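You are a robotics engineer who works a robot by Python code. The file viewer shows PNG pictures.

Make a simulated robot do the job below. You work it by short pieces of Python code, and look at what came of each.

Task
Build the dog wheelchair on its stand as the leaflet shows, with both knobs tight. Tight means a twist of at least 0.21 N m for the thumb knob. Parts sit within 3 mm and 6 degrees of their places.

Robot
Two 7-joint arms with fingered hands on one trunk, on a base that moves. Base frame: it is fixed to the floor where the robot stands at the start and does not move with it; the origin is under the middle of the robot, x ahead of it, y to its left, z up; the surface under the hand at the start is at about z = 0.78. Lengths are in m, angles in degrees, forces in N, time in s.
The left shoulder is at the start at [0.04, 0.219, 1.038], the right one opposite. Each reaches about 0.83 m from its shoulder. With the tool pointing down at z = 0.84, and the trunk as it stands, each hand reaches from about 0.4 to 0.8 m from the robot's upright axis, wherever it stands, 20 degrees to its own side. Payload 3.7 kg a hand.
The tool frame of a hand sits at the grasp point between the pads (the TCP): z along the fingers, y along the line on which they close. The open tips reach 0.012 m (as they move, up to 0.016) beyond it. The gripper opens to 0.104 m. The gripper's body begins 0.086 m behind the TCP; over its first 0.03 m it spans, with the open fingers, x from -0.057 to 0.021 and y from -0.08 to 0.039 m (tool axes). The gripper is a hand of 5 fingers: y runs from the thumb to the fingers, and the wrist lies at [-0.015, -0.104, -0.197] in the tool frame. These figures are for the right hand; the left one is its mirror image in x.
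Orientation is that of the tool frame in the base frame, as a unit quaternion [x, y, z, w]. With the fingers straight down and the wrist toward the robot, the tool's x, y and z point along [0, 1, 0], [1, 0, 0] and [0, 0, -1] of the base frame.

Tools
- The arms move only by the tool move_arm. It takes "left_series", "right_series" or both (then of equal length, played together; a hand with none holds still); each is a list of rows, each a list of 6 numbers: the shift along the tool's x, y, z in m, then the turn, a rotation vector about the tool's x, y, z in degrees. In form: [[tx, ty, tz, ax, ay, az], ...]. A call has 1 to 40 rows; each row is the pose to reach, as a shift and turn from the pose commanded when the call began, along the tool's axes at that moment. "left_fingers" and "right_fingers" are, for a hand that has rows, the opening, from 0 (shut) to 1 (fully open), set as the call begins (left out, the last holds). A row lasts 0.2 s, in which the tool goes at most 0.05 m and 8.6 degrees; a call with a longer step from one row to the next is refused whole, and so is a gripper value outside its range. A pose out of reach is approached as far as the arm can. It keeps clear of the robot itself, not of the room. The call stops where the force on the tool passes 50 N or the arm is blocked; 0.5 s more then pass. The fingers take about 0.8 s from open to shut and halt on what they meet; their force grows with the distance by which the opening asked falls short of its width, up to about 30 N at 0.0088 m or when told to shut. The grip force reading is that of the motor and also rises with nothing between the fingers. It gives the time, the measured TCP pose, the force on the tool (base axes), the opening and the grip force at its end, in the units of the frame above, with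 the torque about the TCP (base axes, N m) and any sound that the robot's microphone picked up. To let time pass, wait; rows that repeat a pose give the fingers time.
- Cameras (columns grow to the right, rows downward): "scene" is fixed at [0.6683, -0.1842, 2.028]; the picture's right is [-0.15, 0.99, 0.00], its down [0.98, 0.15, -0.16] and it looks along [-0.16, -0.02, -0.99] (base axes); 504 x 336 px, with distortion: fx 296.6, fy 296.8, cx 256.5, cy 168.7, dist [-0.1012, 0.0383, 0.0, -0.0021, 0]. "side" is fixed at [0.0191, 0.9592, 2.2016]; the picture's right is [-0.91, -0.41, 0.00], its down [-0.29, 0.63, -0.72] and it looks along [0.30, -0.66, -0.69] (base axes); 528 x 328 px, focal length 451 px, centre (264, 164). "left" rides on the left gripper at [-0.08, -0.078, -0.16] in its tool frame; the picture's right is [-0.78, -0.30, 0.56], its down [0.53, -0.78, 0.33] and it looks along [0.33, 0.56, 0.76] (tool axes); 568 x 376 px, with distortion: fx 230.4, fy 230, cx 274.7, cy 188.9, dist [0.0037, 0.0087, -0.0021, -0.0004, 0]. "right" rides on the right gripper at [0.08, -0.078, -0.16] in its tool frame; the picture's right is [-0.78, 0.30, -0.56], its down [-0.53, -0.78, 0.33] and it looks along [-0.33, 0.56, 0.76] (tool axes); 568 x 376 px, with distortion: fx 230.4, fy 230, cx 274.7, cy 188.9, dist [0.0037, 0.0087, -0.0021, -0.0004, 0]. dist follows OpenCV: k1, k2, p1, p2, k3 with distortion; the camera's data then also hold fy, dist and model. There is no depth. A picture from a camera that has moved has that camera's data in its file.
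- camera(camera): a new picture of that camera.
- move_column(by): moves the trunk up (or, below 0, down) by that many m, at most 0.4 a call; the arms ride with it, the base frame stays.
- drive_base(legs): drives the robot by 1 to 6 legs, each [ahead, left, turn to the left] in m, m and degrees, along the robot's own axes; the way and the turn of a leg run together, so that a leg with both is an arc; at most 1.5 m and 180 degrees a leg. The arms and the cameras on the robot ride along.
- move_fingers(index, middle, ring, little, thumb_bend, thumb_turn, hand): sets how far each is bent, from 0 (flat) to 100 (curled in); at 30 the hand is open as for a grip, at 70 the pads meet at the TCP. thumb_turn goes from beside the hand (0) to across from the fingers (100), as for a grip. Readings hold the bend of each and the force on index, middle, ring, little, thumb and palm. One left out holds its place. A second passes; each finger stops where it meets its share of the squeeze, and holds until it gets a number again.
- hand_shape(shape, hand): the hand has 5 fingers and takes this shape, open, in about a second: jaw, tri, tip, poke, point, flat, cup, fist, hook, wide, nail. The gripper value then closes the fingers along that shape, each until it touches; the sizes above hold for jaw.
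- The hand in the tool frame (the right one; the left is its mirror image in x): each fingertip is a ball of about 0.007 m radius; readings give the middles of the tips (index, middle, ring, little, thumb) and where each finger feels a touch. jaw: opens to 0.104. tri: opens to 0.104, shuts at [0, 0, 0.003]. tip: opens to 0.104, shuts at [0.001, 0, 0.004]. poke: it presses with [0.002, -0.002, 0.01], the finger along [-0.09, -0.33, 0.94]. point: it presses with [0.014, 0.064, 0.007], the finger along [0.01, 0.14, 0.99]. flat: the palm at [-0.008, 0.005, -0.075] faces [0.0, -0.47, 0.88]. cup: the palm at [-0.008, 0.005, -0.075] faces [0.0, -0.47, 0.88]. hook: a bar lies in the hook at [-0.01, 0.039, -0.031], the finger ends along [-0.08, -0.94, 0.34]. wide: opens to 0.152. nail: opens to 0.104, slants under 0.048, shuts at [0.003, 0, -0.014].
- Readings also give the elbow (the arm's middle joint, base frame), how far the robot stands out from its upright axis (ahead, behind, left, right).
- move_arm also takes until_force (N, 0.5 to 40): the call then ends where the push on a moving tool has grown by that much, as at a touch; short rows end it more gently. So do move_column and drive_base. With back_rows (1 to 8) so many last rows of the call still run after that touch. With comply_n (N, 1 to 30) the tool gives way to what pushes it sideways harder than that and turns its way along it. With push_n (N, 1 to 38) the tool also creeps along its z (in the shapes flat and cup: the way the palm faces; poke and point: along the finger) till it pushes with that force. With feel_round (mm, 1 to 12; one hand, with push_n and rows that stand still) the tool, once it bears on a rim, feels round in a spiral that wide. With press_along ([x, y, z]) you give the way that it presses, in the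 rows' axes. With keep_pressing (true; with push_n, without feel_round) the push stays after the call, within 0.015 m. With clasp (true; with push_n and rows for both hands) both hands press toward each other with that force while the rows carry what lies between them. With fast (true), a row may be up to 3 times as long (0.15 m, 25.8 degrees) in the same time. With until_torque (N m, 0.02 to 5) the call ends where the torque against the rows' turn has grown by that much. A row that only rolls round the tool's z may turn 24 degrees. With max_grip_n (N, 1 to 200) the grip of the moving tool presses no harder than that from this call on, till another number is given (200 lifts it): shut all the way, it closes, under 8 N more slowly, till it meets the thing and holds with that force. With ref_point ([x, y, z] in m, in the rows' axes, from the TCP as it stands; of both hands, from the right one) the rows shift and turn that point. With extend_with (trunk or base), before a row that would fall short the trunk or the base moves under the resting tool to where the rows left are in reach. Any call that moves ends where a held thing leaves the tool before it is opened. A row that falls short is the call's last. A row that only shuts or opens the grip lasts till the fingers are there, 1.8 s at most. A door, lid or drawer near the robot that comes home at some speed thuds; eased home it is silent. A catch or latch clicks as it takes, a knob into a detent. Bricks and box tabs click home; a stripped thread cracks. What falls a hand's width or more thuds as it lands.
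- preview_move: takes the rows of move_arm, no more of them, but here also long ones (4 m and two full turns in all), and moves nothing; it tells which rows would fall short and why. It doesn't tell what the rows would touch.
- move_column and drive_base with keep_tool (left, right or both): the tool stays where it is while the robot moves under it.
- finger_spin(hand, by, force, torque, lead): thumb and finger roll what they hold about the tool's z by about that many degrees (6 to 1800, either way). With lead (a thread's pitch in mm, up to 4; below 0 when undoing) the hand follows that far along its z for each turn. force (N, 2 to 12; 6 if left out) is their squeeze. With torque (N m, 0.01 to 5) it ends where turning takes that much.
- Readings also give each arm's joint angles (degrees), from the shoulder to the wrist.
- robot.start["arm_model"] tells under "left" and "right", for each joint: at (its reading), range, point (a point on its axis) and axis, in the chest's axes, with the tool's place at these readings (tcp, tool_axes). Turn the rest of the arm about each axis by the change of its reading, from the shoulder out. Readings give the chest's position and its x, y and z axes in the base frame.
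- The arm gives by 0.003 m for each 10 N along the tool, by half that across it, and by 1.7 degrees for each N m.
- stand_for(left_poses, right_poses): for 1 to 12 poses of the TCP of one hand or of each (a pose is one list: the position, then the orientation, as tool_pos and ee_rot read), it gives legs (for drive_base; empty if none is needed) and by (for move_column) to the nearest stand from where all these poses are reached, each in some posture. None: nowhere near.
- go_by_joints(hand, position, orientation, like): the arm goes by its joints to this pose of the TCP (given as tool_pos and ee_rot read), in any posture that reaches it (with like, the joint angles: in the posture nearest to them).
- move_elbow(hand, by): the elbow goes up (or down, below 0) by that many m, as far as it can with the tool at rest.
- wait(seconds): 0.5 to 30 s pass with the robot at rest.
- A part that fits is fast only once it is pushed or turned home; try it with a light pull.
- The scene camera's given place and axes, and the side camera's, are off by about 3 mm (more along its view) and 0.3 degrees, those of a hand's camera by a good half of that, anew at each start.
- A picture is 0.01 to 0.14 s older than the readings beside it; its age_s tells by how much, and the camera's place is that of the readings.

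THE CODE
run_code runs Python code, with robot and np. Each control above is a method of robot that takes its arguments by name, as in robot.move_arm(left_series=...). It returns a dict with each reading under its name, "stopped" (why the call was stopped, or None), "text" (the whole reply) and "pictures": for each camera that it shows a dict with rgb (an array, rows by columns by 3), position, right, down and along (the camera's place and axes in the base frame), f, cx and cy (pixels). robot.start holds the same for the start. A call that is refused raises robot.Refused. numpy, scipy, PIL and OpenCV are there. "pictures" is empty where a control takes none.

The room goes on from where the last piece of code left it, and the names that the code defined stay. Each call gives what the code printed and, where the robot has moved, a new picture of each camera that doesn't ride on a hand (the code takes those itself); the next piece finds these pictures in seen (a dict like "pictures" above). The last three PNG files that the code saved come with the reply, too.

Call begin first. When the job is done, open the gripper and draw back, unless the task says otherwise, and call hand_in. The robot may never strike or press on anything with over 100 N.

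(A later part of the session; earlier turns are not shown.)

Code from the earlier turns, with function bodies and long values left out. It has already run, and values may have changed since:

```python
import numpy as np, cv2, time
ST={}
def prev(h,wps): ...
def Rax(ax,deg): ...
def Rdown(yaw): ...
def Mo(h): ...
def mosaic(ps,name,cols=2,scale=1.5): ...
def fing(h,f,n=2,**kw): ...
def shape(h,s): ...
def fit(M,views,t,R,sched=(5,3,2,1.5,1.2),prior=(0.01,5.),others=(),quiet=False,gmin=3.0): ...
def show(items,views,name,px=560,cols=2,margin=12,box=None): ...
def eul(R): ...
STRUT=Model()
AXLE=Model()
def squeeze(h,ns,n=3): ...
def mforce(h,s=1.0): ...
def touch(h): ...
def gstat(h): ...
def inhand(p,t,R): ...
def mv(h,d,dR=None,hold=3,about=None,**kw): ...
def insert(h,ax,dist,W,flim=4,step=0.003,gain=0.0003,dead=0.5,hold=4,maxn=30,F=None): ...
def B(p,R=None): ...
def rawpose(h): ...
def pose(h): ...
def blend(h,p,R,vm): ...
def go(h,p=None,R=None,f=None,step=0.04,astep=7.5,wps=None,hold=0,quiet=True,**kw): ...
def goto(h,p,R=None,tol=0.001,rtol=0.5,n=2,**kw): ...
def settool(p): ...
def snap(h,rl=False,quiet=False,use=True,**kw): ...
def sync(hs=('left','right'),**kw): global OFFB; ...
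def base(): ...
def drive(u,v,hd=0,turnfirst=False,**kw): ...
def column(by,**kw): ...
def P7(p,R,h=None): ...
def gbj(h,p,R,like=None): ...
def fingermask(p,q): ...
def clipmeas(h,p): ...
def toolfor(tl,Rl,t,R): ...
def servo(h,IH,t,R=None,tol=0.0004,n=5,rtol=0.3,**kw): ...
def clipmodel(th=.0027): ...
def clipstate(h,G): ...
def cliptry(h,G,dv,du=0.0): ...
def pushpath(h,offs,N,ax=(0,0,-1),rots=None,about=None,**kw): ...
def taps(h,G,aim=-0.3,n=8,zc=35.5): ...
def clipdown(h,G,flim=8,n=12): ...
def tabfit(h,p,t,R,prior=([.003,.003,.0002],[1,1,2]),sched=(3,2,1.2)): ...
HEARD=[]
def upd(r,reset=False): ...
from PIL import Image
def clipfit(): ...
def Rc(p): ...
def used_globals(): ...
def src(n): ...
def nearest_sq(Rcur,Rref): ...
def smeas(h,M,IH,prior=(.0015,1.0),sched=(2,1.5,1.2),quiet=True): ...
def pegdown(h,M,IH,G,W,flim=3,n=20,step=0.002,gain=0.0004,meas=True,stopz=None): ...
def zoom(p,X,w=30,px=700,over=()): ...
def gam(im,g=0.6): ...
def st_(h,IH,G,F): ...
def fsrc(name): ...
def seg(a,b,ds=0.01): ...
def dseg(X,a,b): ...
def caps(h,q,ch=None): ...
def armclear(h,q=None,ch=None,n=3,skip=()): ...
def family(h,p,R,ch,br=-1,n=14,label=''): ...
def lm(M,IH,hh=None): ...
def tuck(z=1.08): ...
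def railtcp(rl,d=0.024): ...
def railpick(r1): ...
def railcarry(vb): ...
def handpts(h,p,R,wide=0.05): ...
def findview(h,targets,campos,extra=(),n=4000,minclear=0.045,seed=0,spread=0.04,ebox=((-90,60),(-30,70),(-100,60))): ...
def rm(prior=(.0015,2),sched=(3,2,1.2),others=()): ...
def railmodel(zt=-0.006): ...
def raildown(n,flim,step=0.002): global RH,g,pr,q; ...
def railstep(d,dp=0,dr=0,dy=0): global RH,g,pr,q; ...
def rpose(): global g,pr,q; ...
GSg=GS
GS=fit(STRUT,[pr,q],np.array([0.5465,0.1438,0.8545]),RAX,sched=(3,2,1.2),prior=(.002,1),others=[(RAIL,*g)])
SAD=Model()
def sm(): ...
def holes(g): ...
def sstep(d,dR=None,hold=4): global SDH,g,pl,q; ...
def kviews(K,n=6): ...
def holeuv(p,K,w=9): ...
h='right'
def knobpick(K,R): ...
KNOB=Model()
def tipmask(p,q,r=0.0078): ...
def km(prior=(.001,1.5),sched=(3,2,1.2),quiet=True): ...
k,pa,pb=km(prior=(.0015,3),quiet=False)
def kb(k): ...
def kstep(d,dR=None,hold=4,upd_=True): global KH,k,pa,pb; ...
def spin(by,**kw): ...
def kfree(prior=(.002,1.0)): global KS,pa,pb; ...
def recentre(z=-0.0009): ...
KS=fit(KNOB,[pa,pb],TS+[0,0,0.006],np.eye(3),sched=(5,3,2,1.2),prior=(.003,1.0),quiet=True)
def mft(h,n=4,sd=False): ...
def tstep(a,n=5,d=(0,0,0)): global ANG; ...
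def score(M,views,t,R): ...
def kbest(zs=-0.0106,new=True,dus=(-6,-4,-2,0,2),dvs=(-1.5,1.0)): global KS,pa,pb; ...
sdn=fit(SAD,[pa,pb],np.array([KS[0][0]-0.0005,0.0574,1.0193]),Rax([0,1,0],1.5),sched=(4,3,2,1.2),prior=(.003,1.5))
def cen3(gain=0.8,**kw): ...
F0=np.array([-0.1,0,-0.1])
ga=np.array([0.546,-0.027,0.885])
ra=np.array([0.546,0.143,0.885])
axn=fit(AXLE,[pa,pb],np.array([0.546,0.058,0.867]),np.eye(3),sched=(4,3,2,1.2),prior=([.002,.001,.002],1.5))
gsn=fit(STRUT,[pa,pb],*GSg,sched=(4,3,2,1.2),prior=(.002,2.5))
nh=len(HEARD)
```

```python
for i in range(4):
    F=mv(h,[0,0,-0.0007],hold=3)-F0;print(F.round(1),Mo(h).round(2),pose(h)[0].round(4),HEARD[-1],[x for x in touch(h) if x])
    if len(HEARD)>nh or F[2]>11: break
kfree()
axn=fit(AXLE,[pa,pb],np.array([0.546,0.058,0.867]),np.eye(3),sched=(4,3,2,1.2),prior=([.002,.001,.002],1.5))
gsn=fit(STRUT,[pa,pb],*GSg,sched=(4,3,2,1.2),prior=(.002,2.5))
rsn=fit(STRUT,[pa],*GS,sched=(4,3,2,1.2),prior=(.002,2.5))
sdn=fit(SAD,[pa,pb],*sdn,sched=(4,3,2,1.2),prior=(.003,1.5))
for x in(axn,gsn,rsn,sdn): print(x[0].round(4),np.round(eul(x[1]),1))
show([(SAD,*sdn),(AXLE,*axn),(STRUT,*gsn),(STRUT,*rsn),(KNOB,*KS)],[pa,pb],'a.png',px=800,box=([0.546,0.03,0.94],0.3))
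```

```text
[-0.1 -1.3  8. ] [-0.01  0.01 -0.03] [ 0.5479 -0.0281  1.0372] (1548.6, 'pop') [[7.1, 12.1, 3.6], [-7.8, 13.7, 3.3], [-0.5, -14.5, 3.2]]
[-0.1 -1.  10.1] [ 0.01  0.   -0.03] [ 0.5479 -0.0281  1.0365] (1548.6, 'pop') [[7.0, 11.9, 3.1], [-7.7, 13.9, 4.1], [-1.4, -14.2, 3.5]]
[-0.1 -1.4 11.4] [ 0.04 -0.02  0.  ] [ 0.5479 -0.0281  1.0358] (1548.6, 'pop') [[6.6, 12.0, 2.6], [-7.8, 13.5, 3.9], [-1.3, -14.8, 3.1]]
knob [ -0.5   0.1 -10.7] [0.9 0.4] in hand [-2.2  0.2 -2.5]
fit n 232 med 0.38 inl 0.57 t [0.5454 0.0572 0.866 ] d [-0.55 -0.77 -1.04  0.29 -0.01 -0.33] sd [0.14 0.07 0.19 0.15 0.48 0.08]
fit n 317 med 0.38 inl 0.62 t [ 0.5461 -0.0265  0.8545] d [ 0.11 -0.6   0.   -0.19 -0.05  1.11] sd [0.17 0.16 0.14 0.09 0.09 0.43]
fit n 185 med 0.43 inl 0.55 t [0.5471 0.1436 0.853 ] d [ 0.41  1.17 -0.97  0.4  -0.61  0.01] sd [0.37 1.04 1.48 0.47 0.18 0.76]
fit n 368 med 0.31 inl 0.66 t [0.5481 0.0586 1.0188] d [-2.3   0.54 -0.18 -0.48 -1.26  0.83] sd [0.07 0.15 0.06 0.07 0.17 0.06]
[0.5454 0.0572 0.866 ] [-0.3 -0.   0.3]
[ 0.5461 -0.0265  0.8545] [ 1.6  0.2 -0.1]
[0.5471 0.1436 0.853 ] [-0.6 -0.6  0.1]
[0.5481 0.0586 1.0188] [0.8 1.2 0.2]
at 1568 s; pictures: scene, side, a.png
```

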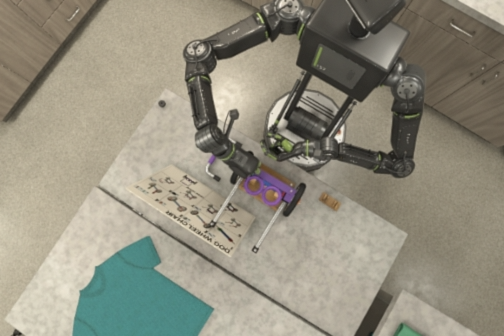

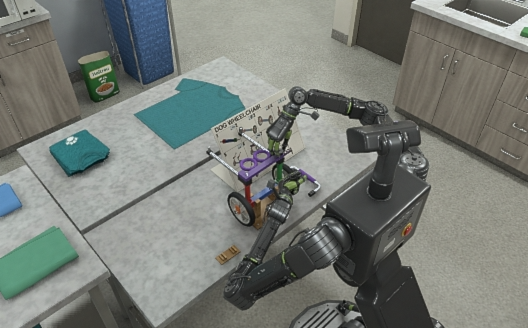

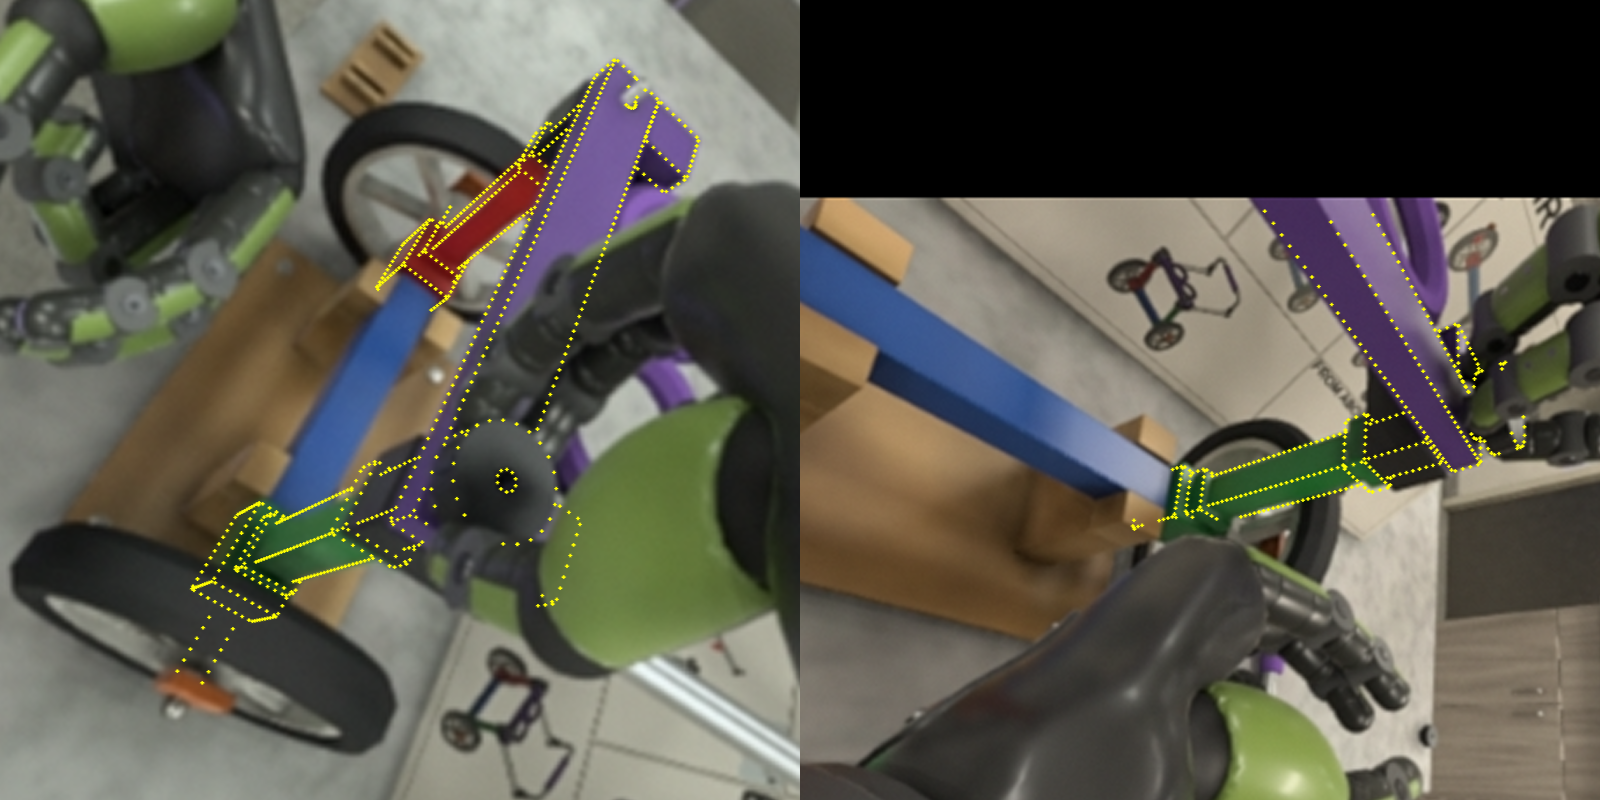

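```python
F=mv(h,[0,0,0.0025],hold=3)-F0;print(F.round(1))
squeeze(h,[22],2);kfree()
nh=len(HEARD)
for a in(5,4,4,4,4,4,4):
    F,Mz=tstep(a,n=8)
    if Mz>0.272 or np.linalg.norm(F[:2])>4 or len(HEARD)>nh: break
kfree()
sdn=fit(SAD,[pa,pb],*sdn,sched=(4,3,2,1.2),prior=(.003,1.5));print(sdn[0].round(4),np.round(eul(sdn[1]),1))
```

```text
[ 0.2 -0.5  7.2]
right t 1569.2 z 1.0396 gap 0.0188 ff [11.4, 16.5, 0.0, 0.0, 24.5] tips [[9, 16, 3], [-8, 18, 4], [0, -19, 3]] touch [[6.1, 12.0, 3.0], [-5.5, 14.0, 4.7], [-1.3, -14.7, 3.8]] F [0.9 0.2 6.8] M [ 0.03 -0.05 -0.1 ] 
knob [ -0.6  -0.5 -10.7] [0.6 0.2] in hand [-1.6 -0.2 -1.8]
ang 27.0 F [-0.  -0.6  6.2] M [ 0.011 -0.014  0.075] Mz 0.076 ff 13.4 23.8 gap 0.0192 [[7.2, 11.6, 2.6], [-6.3, 14.2, 4.4], [0.5, -14.5, 3.2]] (1548.6, 'pop')
ang 31.0 F [-0.1 -2.1  6.4] M [-0.013 -0.004  0.218] Mz 0.221 ff 13.7 24.4 gap 0.0194 [[5.2, 11.4, 3.5], [-7.2, 13.6, 3.4], [-0.7, -14.8, 2.6]] (1548.6, 'pop')
ang 35.0 F [ 0.2 -0.5  6.5] M [0.023 0.02  0.201] Mz 0.202 ff 13.7 23.8 gap 0.019 [[5.7, 12.2, 3.4], [-5.9, 13.9, 4.8], [1.0, -14.8, 3.2]] (1548.6, 'pop')
ang 39.0 F [-0.3 -0.9  7.4] M [ 0.04  -0.008  0.219] Mz 0.22 ff 13.8 23.8 gap 0.0187 [[4.6, 12.4, 3.2], [-6.3, 13.6, 3.5], [0.0, -15.7, 3.5]] (1548.6, 'pop')
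   **  stopped in row 1 (right hand) : the held thing left the tool; the commanded pose is now the measured one
ang 43.0 F [0.6 2.8 2.4] M [0.05  0.027 0.034] Mz 0.029 ff 0.0 0.0 gap 0.0036 [[-10.0, -5.3, 0.5]] (1548.6, 'pop')
ang 47.0 F [0.6 2.8 1.4] M [0.043 0.017 0.056] Mz 0.052 ff 0.0 0.1 gap 0.0037 [[-10.2, -5.4, 0.5]] (1548.6, 'pop')
ang 51.0 F [1.2 3.3 0.9] M [0.024 0.018 0.044] Mz 0.038 ff 0.0 0.0 gap 0.0037 [[-10.1, -5.8, -0.2]] (1548.6, 'pop')
knob [ -1.9  -0.5 -10.6] [ 0.4 -0. ] in hand [-1.7 -3.3 -3.9]
fit n 221 med 0.51 inl 0.49 t [0.5482 0.0599 1.0187] d [ 0.07  1.29 -0.01 -0.95 -0.93 -1.47] sd [0.13 0.16 0.14 0.09 0.38 0.1 ]
[0.5482 0.0599 1.0187] [-0.7  0.2 -0.8]
at 1595 s; pictures: scene, side
```

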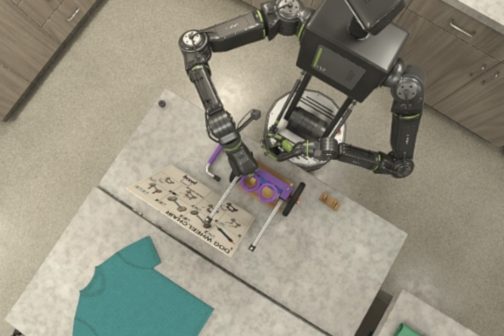

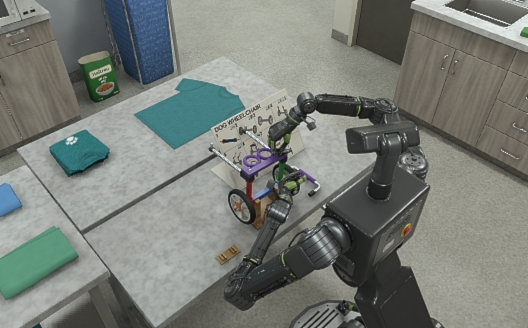

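```python
gstat(h);print(HEARD[-4:]);print(ST['right_fingertips'],ST['right_finger forces'],touch(h))
pr=snap('right',True);pl=snap('left',True)
Image.fromarray(np.vstack([pr['rgb'],pl['rgb']])).resize((568*2,376*4),Image.BICUBIC).save('a.png')
sc=seen['scene']['rgb'];sd_=seen['side']['rgb']
Image.fromarray(np.hstack([cv2.resize(sc[140:270,200:330],(780,780),interpolation=cv2.INTER_CUBIC),cv2.resize(sd_[120:250,195:325],(780,780),interpolation=cv2.INTER_CUBIC)])).save('b.png')
```

```text
right t 1595.0 z 1.0381 gap 0.0037 ff [0.0, 3.6, 0.1, 0.0, 0.0] tips [[8, 11, 4], [-11, -1, 0], [8, 4, -2]] touch [[-10.1, -5.8, -0.2]] F [0.4 3.3 1.5] M [0.04 0.09 0.04] 
[(981.7, 'snap'), (1182.3, 'pop'), (1206.4, 'snap'), (1548.6, 'pop')]
[[0.0077, 0.0109, 0.0038], [-0.0107, -0.0009, 0.0004], [-0.0249, -0.0041, -0.0665], [-0.0373, -0.0057, -0.0698], [0.0085, 0.0038, -0.0023]] [0.0, 3.6, 0.1, 0.0, 0.0, 0.0] [None, [-10.1, -5.8, -0.2], None, None, None]
reloc right n 39 med 0.12 dx [ 2.18 -0.1  -0.45  0.01 -0.06 -0.03]
reloc left n 43 med 0.09 dx [-0.73  2.56 -0.6   0.07  0.03  0.04]
at 1595 s; pictures: a.png, b.png
```

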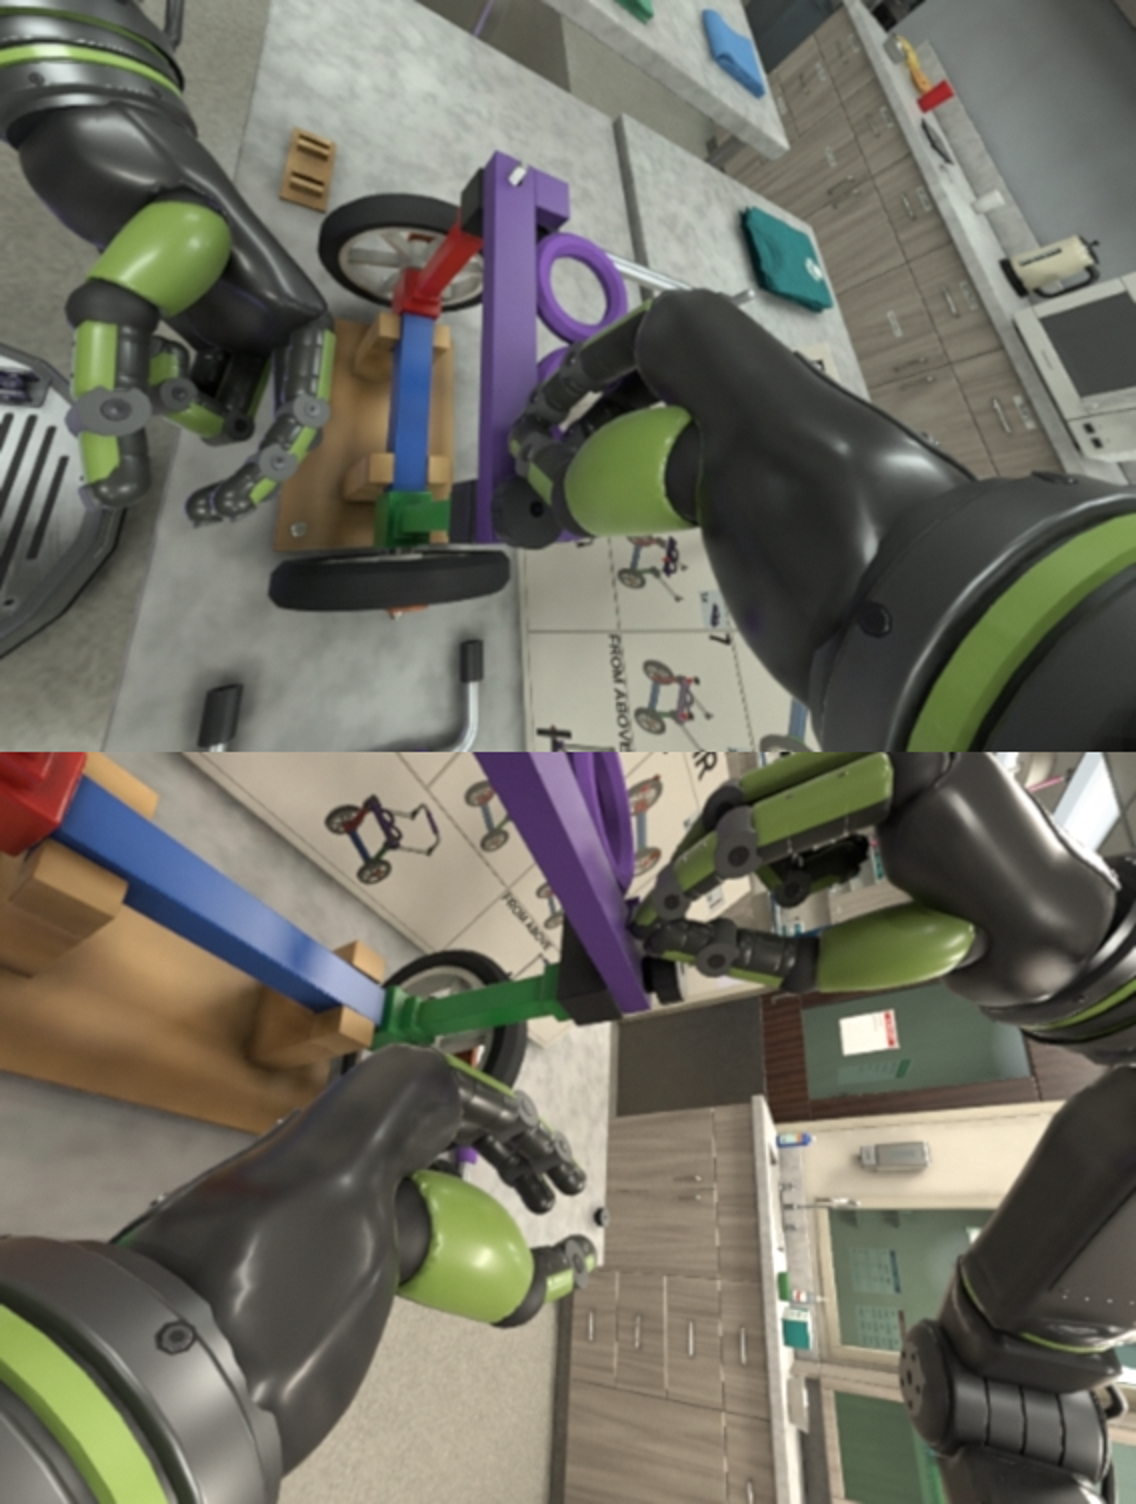

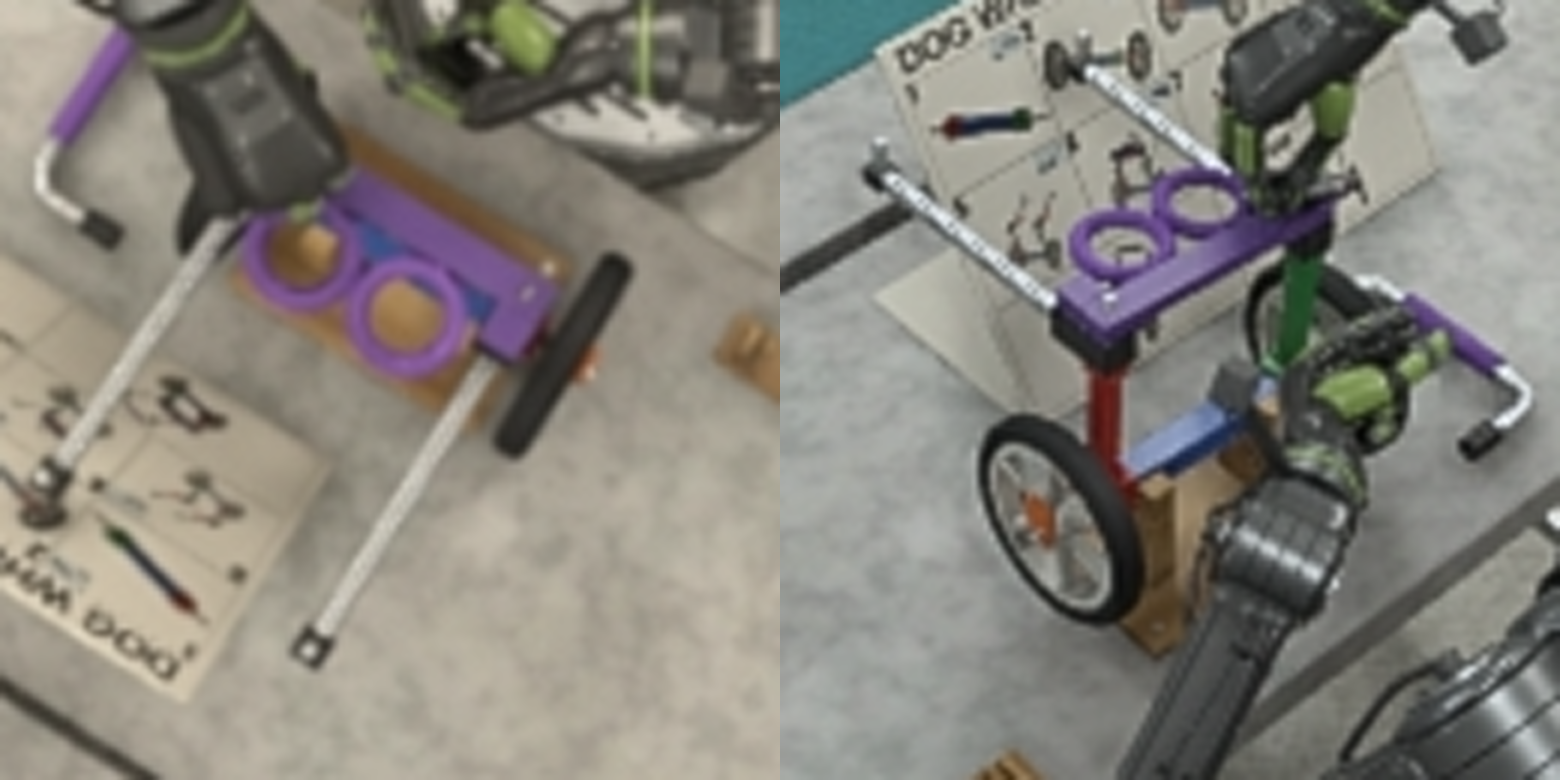

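```python
best=[]
piv=np.array([0.546,-0.005,0.856])
for a_ in(2,4,6,8,10):
    for dv in(-0.004,0,0.003):
        Rr=Rax([1,0,0],a_);t0=piv+Rr@(np.array([0.549,0.0575,1.019])-piv)+[0,dv,0]
        s_=fit(SAD,[pr,pl],t0,Rr,sched=(6,4,3,2,1.2),prior=(.005,3),quiet=True);best.append((score(SAD,[pr,pl],*s_),s_))
best.sort(key=lambda x:-x[0])
for sc_,s_ in best[:4]: print(round(sc_,2),s_[0].round(4),np.round(eul(s_[1]),1))
sdn=best[0][1]
axn=fit(AXLE,[pr,pl],sdn[0]+sdn[1]@np.array([0,0,-0.1525]),sdn[1],sched=(5,4,3,2,1.2),prior=(.004,2));print(axn[0].round(4),np.round(eul(axn[1]),1))
KS=fit(KNOB,[tipmask(pr,pr),tipmask(pl,pr)],sdn[0]+sdn[1]@np.array([0,-0.085,0.0225]),sdn[1],sched=(4,3,2,1.2),prior=(.002,1));print(inhand(pr,*KS)[0]*1e3)
show([(SAD,*sdn),(AXLE,*axn),(KNOB,*KS)],[pr,pl],'a.png',px=800,box=([0.546,0.04,0.94],0.34))
print(pose('right'),eul(pose('right')[1]))
```

```text
1.24 [0.5459 0.0426 1.0233] [-0.6 -0.6  4.8]
1.23 [0.5459 0.0429 1.0233] [-0.8 -0.4  4.7]
1.23 [0.5458 0.0427 1.0233] [-0.8 -0.4  4.8]
1.23 [0.5459 0.043  1.0233] [-0.8 -0.3  4.6]
fit n 224 med 0.38 inl 0.59 t [0.5455 0.0552 0.8725] d [-2.   -0.18  1.11  0.36  0.43  0.13] sd [0.14 0.07 0.22 0.14 0.47 0.09]
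[0.5455 0.0552 0.8725] [-0.5 -0.1  5.2]
fit n 80 med 0.41 inl 0.71 t [ 0.5447 -0.0442  1.0388] d [-0.15 -0.23  0.23  0.72  0.45  0.04] sd [0.16 0.12 0.12 0.63 0.65 1.  ]
[ -5.8512 -19.5448  -1.3371]
(array([ 0.548 , -0.025 ,  1.0379]), array([[-0.9   ,  0.436 , -0.0035],
       [ 0.4359,  0.8999,  0.0086],
       [ 0.0069,  0.0062, -1.    ]])) [154.16  -0.39 179.64]
at 1595 s; pictures: a.png
```

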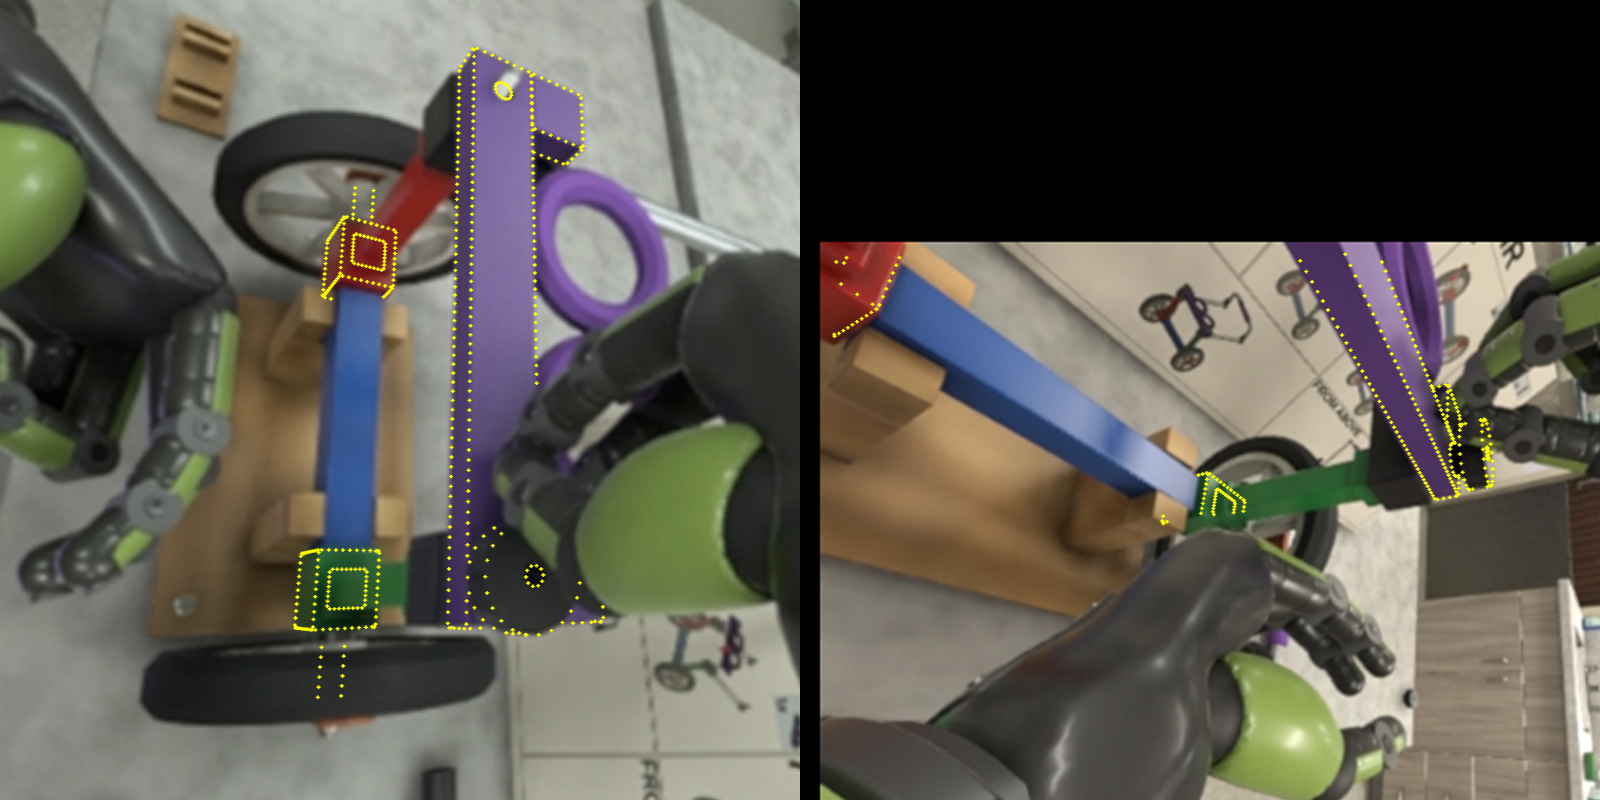

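```python
nh=len(HEARD)
for i in range(5):
    F=mv(h,[0.0003,0.003,0.0005],hold=2,step=0.001);print(F.round(1),ST['right_finger forces'],ST['right_fingertips'][1],HEARD[nh:])
pr=snap('right',True,quiet=True);pl=snap('left',True,quiet=True)
def framefit(views,angs=(0,2,4)):
    best=[]
    for a_ in angs:
        for du in(0.545,0.550):
            Rr=Rax([1,0,0],a_);t0=piv+Rr@(np.array([du,0.0565,1.019])-piv)
            s_=fit(SAD,views,t0,Rr,sched=(5,3,2,1.2),prior=(.004,2.5),quiet=True);best.append((score(SAD,views,*s_),s_))
    best.sort(key=lambda x:-x[0]);s_=best[0][1]
    a_=fit(AXLE,views,s_[0]+s_[1]@np.array([0,0,-0.1525])*[0,1,1]+[0.5455-s_[0][0],0,0],s_[1],sched=(5,4,3,2,1.2),prior=(.004,2),quiet=True)
    print('saddle',s_[0].round(4),np.round(eul(s_[1]),1),'axle',a_[0].round(4),np.round(eul(a_[1]),1));return s_,a_
sdn,axn=framefit([pr,pl])
show([(SAD,*sdn),(AXLE,*axn)],[pr,pl],'a.png',px=800,box=([0.546,0.04,0.94],0.34))
```

```text
[ 0.5  3.1 -1. ] [0.0, 3.0, 0.0, 0.1, 0.0, 0.0] [-0.0107, -0.0009, 0.0004] []
[0.7 2.6 1.2] [0.0, 2.9, 0.0, 0.0, 0.0, 0.0] [-0.0111, -0.0012, -0.0008] []
[ 0.7  3.2 -0.5] [0.0, 2.9, 0.1, 0.0, 0.0, 0.0] [-0.0105, -0.0027, -0.0016] []
[ 0.3  2.  -0.7] [0.1, 2.1, 0.0, 0.0, 0.0, 0.0] [-0.0098, -0.0024, -0.0016] []
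[ 0.6  1.1 -0.7] [0.0, 1.2, 0.1, 0.0, 0.0, 0.0] [-0.0106, -0.0037, -0.0014] []
saddle [0.5454 0.052  1.019 ] [-0.2  1.4  1.7] axle [0.5464 0.0546 0.8614] [-0.2  0.6  1.6]
at 1602 s; pictures: scene, side, a.png
```

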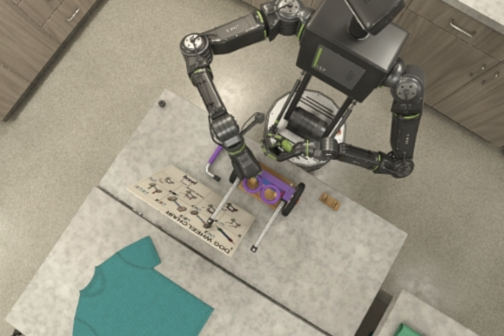

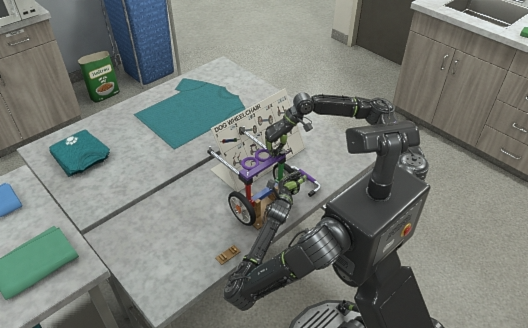

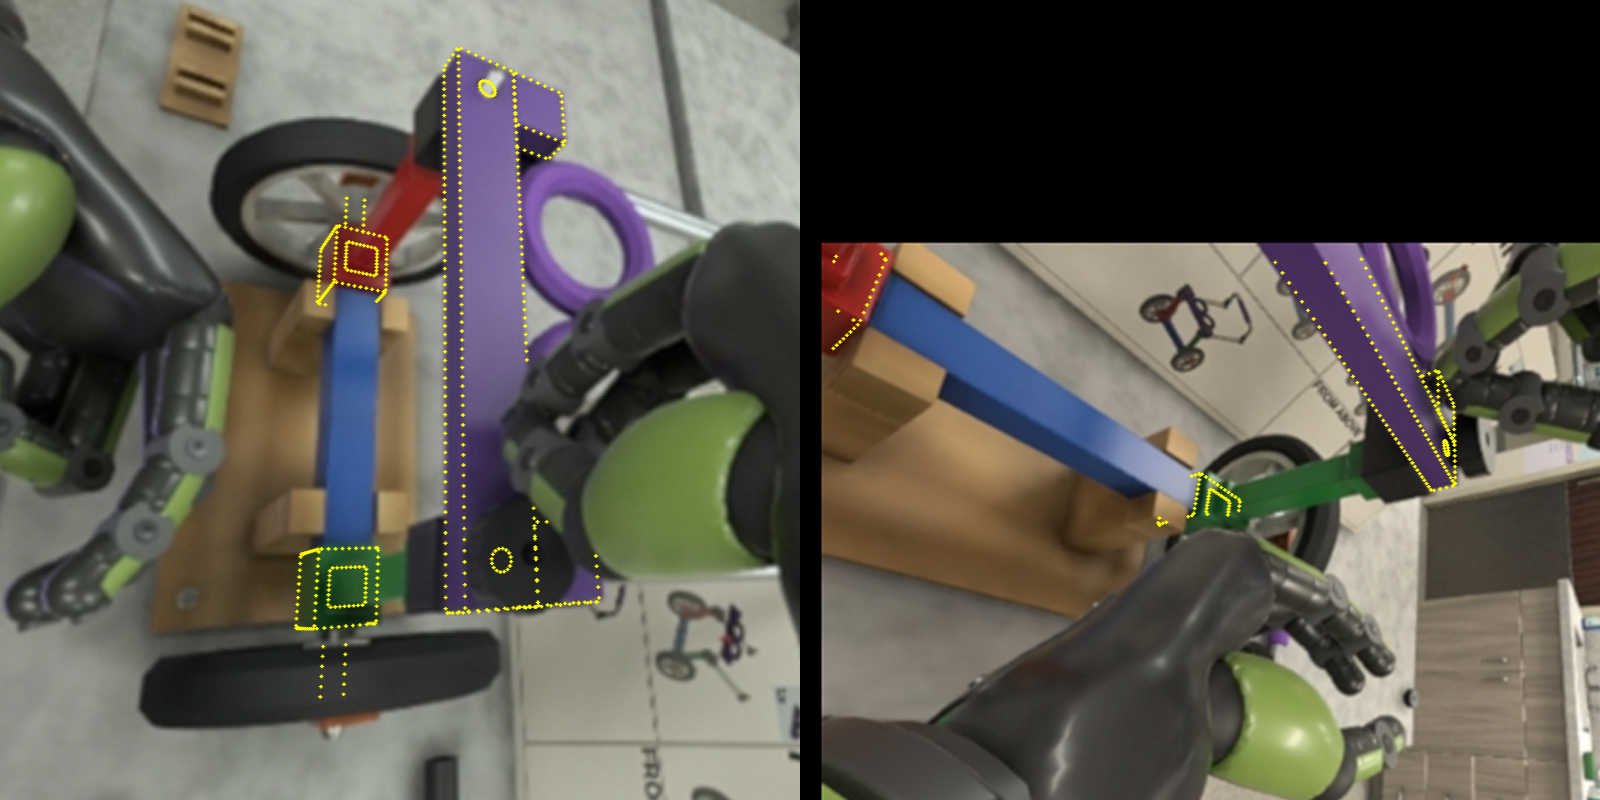

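```python
for i in range(4):
    F=mv(h,[0.0003,0.003,0.0003],hold=2,step=0.001);print(F.round(1),ST['right_finger forces'],ST['right_fingertips'][1],HEARD[nh:])
mv(h,[0,0.002,0.04],hold=1,step=0.008)
fing(h,0.42,4,max_grip_n=8);gstat(h)
pr=snap('right',True,quiet=True);pl=snap('left',True,quiet=True)
sdn,axn=framefit([pr,pl],(0,1.5))
show([(SAD,*sdn),(AXLE,*axn)],[pr,pl],'a.png',px=800,box=([0.546,0.04,0.94],0.34))
```

```text
[ 0.9  0.8 -0.8] [0.1, 1.1, 0.1, 0.0, 0.1, 0.0] [-0.0105, -0.0072, -0.0018] []
[ 0.9  0.7 -0.5] [0.1, 0.0, 0.0, 0.0, 0.0, 0.1] [-0.01, -0.0078, -0.0023] []
[-0.1  0.1  0.4] [0.0, 0.0, 0.1, 0.1, 0.0, 0.0] [-0.01, -0.0078, -0.0023] []
[-0.1  0.1  0.2] [0.0, 0.1, 0.0, 0.0, 0.0, 0.0] [-0.01, -0.0078, -0.0023] []
right t 1613.0 z 1.0805 gap 0.0439 ff [0.0, 0.0, 0.0, 0.0, 0.0] tips [[9, 28, 4], [-8, 29, 4], [0, -30, 3]] touch None F [0.  0.  0.5] M [ 0.02  0.01 -0.01] 
saddle [0.5487 0.0535 1.0189] [0.5 1.1 0.6] axle [0.5455 0.0536 0.8663] [-0.3  1.   0.1]
at 1613 s; pictures: scene, side, a.png
```

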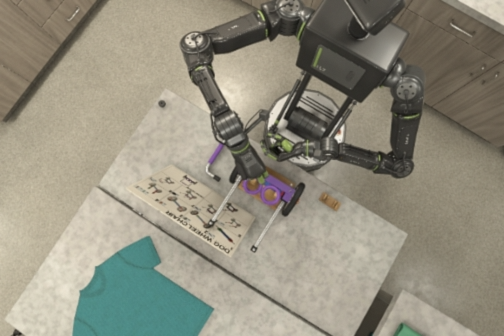

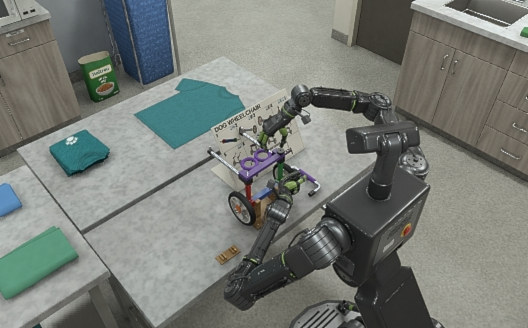

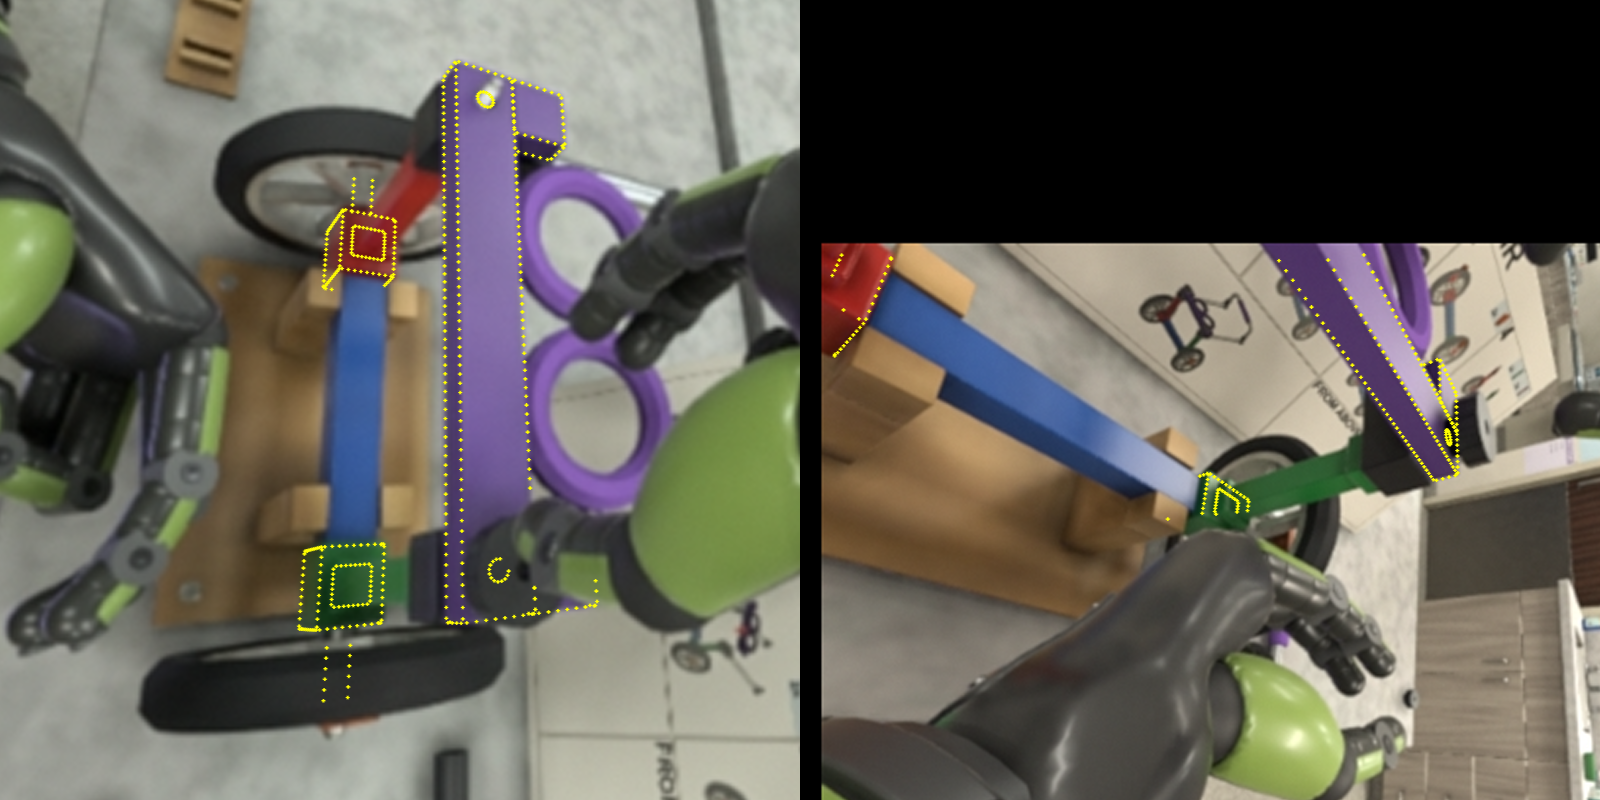

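```python
shape(h,'poke')
Rp=Rdown(75)
pt=np.array([0.5485,0.0535+0.085-0.016,1.0255])
tp=pt-Rp@[0.002,-0.002,0.010]
print(prev(h,[(tp+[0,0,0.05],Rp),(tp,Rp)]))
goto(h,tp+[0,0,0.05],Rp,step=0.02);gstat(h);print(ST['right_fingertips'])
goto(h,tp+[0,0,0.015],Rp,step=0.01)
pr=snap('right',True,quiet=True);pl=snap('left',True,quiet=True)
tipw=pr['tool'][0]+pr['tool'][1]@np.array(ST['right_fingertips'][0]);print(tipw)
mosaic([gam(zoom(pr,pt,90,over=[pt,tipw])),gam(zoom(pl,pt,150,over=[pt,tipw]))],'a.png',2,1)
```

```text
every row is in reach
right fingertips at the last pose, as now bent (base frame): [[0.559, -0.092, 1.031], [0.562, -0.107, 1.081], [0.573, -0.119, 1.088], [0.582, -0.127, 1.092], [0.549, -0.092, 1.075]]
{'stopped': None, 'text': 'every row is in reach\nright fingertips at the last pose, as now bent (base frame): [[0.559, -0.092, 1.031], [0.562, -0.107, 1.081], [0.573, -0.119, 1.088], [0.582, -0.127, 1.092], [0.549, -0.092, 1.075]]', 'every row is in reach': '', 'right fingertips at the last pose, as now bent (base frame)': [[0.559, -0.092, 1.031], [0.562, -0.107, 1.081], [0.573, -0.119, 1.088], [0.582, -0.127, 1.092], [0.549, -0.092, 1.075]], 'pictures': {}}
right at [0.5516 0.1237 1.0855] err [ 0.6 -0.2  0. ] [ 0.1 -0.   0. ] F [0.1 0.7 0.5] gap 0.0001 q [94, 15, -77, 78, 99, -69, -13]
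right t 1617.9 z 1.0855 gap 0.0001 ff [0.1, 0.0, 0.0, 0.1, 0.0] tips [[2, 2, 3], [-8, -4, -47], [7, -3, -41]] touch None F [0.1 0.7 0.5] M [0.01 0.01 0.01] 
[[0.0017, 0.0018, 0.0029], [-0.0084, -0.0041, -0.0474], [-0.0251, -0.0073, -0.0544], [-0.0371, -0.009, -0.0621], [0.0068, -0.0032, -0.0409]]
right at [0.5515 0.1242 1.0502] err [ 0.6  0.3 -0.3] [ 0. -0.  0.] F [-0.1 -0.1 -0.1] gap 0.0001 q [93, 16, -80, 79, 98, -64, -13]
[0.552  0.1276 1.0477]
at 1619 s; pictures: scene, side, a.png
```

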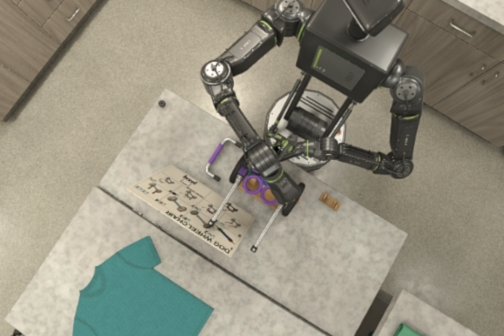

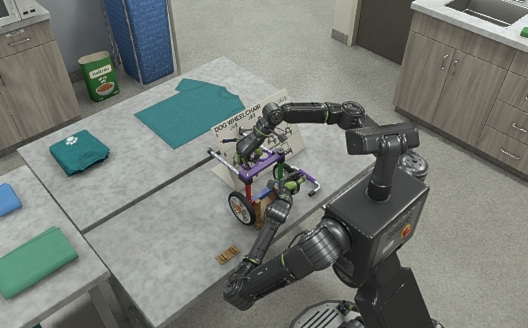

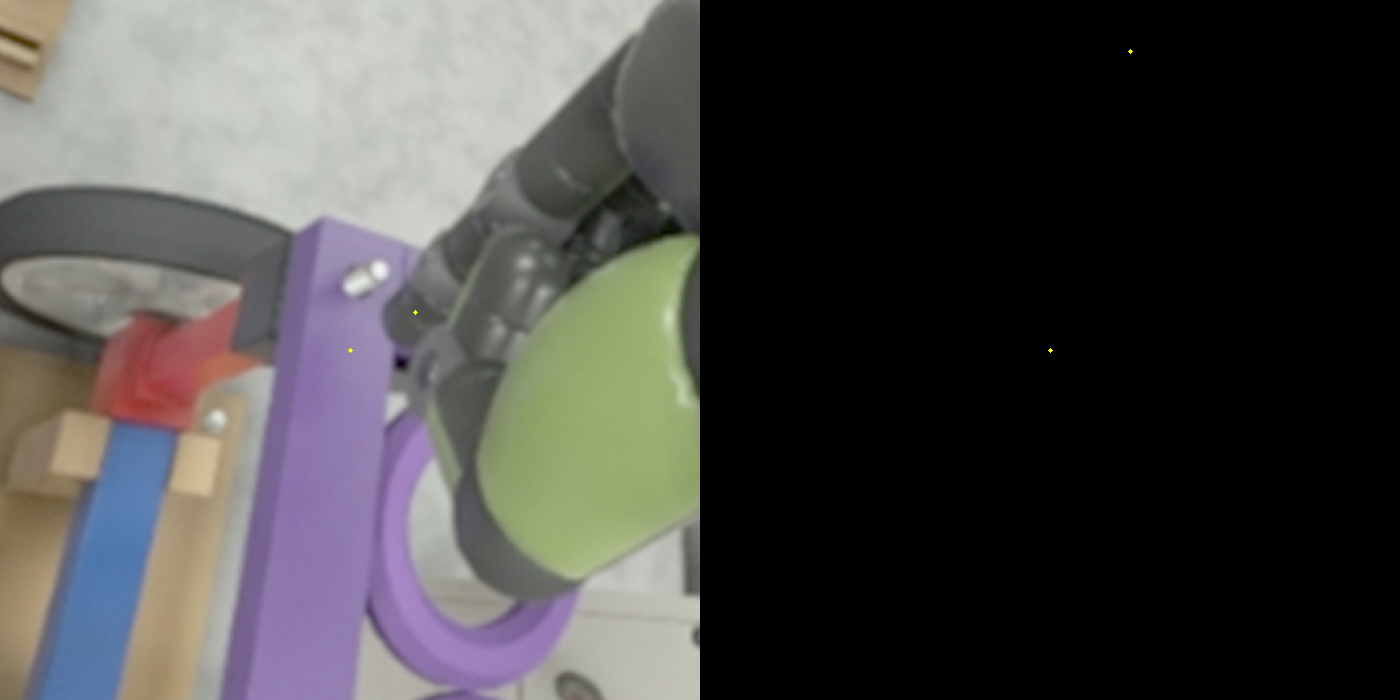

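```python
mv(h,[-0.005,-0.0065,0],hold=2)
W=mforce(h,1) if False else np.zeros(3)
nh=len(HEARD)
F=mv(h,[0,0,-0.017],hold=2,step=0.002,until_force=2.0);print(F.round(1),pose(h)[0].round(4),HEARD[nh:])
for i in range(9):
    if len(HEARD)>nh or F[2]>11: break
    F=mv(h,[0,0,-0.0007],hold=3);print(F.round(1),pose(h)[0].round(4),HEARD[nh:],touch(h))
```

```text
**  stopped in row 9 (right hand) : the force on the tool changed by as much as was asked; the commanded pose now lies on the row's line, as far along as the tool got
  STOP stopped in row 9 (right hand): the force on the tool changed by as much as was asked; the commanded pose now l
[ 0.6 -0.6 -0.2] [0.5487 0.1195 1.0358] []
[ 0.3 -0.1  0.8] [0.5482 0.1185 1.0365] [] [[5.0, 4.7, 11.6], None, None, None, None]
[ 0.2 -0.1  1. ] [0.5482 0.1185 1.0358] [] None
[-0.6 -0.1  2.7] [0.5482 0.1185 1.0351] [] [[4.4, 3.1, 10.8], None, None, None, None]
[-0.  -1.2  5.2] [0.5482 0.1185 1.0344] [] [[4.2, 4.3, 10.4], None, None, None, None]
[-0.2 -1.5  5.3] [0.5482 0.1185 1.0337] [] [[5.0, 3.4, 11.1], None, None, None, None]
[-0.5 -1.2  7. ] [0.5482 0.1185 1.033 ] [] [[5.2, 3.5, 10.9], None, None, None, None]
[-0.5 -2.2  7. ] [0.5482 0.1185 1.0323] [] [[4.7, 3.8, 10.7], None, None, None, None]
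[-1.  -1.5  8.8] [0.5477 0.1173 1.0377] [] [[4.3, 6.7, 10.8], None, None, None, None]
[-0.4 -2.2  9.4] [0.5476 0.1174 1.0375] [] [[4.2, 7.4, 11.5], None, None, None, None]
at 1632 s; pictures: scene, side
```

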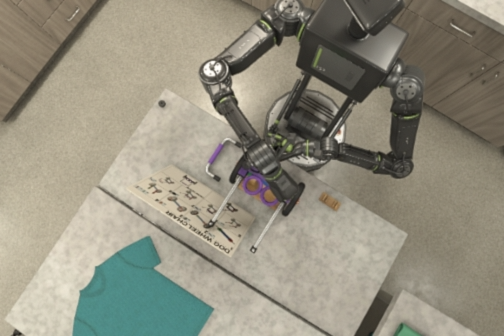

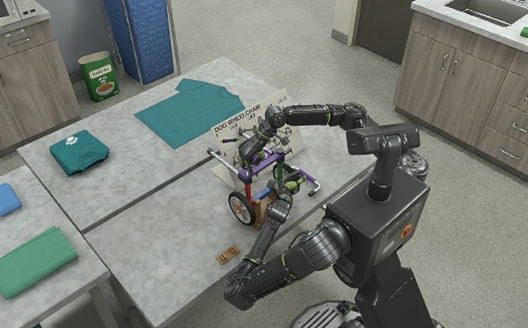

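```python
pr=snap('right',True,quiet=True)
sdp=fit(SAD,[pr],*sdn,sched=(4,3,2,1.2),prior=(.002,1.5));print(sdp[0].round(4),np.round(eul(sdp[1]),1))
rsp=fit(STRUT,[pr],np.array([0.546,0.1386,0.8545]),np.eye(3),sched=(4,3,2,1.2),prior=(.002,1.5));print(rsp[0].round(4),np.round(eul(rsp[1]),1))
prp=pr
mv(h,[0,0,0.008],hold=2,step=0.002)
pr=snap('right',True,quiet=True)
sdq=fit(SAD,[pr],*sdn,sched=(4,3,2,1.2),prior=(.002,1.5));print(sdq[0].round(4),np.round(eul(sdq[1]),1))
rsq=fit(STRUT,[pr],np.array([0.546,0.1386,0.8545]),np.eye(3),sched=(4,3,2,1.2),prior=(.002,1.5));print(rsq[0].round(4),np.round(eul(rsq[1]),1))
X=np.array([0.546,0.1386,0.95])
mosaic([gam(zoom(prp,X,70)),gam(zoom(pr,X,70))],'a.png',2,1)
mv(h,[0,0,0.05],hold=1,step=0.02);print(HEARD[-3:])
print(fsrc('findview'))
for n in range(len(SRC) if 'SRC' in globals() else 0): pass
print(fsrc('src'))
```

```text
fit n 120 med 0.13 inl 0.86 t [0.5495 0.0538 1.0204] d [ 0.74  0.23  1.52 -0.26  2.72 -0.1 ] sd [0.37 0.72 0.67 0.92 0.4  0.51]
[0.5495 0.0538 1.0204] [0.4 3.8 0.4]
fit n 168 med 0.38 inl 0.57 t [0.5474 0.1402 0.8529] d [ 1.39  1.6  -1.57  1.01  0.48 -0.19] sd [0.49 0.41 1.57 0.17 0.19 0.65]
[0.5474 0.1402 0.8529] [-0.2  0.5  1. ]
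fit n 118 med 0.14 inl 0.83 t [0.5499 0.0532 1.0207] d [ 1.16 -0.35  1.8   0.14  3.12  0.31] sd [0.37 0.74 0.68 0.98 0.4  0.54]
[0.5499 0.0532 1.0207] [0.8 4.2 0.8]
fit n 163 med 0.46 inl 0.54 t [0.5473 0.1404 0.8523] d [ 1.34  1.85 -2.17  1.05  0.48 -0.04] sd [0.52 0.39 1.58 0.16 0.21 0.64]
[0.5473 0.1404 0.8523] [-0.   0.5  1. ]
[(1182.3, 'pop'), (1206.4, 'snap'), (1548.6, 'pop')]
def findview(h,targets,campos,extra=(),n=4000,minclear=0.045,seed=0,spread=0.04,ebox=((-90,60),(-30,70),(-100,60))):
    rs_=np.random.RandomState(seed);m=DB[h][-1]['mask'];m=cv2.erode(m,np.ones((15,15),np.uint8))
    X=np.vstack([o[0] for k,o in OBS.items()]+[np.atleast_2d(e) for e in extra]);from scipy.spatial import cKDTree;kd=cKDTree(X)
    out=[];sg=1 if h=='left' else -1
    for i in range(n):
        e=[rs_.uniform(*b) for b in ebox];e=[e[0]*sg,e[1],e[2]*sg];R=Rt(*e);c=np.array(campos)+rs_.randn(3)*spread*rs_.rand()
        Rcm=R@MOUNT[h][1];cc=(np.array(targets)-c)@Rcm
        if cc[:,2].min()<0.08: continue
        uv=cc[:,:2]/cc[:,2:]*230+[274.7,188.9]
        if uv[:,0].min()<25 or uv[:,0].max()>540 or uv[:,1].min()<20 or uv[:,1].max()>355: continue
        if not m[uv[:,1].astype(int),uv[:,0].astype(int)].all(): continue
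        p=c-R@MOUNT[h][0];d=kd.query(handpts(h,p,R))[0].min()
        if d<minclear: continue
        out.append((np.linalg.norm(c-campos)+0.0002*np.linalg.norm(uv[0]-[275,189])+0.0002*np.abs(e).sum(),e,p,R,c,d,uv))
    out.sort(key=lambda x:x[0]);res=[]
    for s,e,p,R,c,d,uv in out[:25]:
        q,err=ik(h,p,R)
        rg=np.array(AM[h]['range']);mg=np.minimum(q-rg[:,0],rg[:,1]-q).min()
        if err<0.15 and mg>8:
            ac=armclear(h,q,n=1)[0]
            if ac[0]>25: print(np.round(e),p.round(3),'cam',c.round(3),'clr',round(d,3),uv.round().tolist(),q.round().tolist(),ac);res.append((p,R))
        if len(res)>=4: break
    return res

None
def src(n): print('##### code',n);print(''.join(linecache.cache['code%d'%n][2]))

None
at 1634 s; pictures: scene, side, a.png
```

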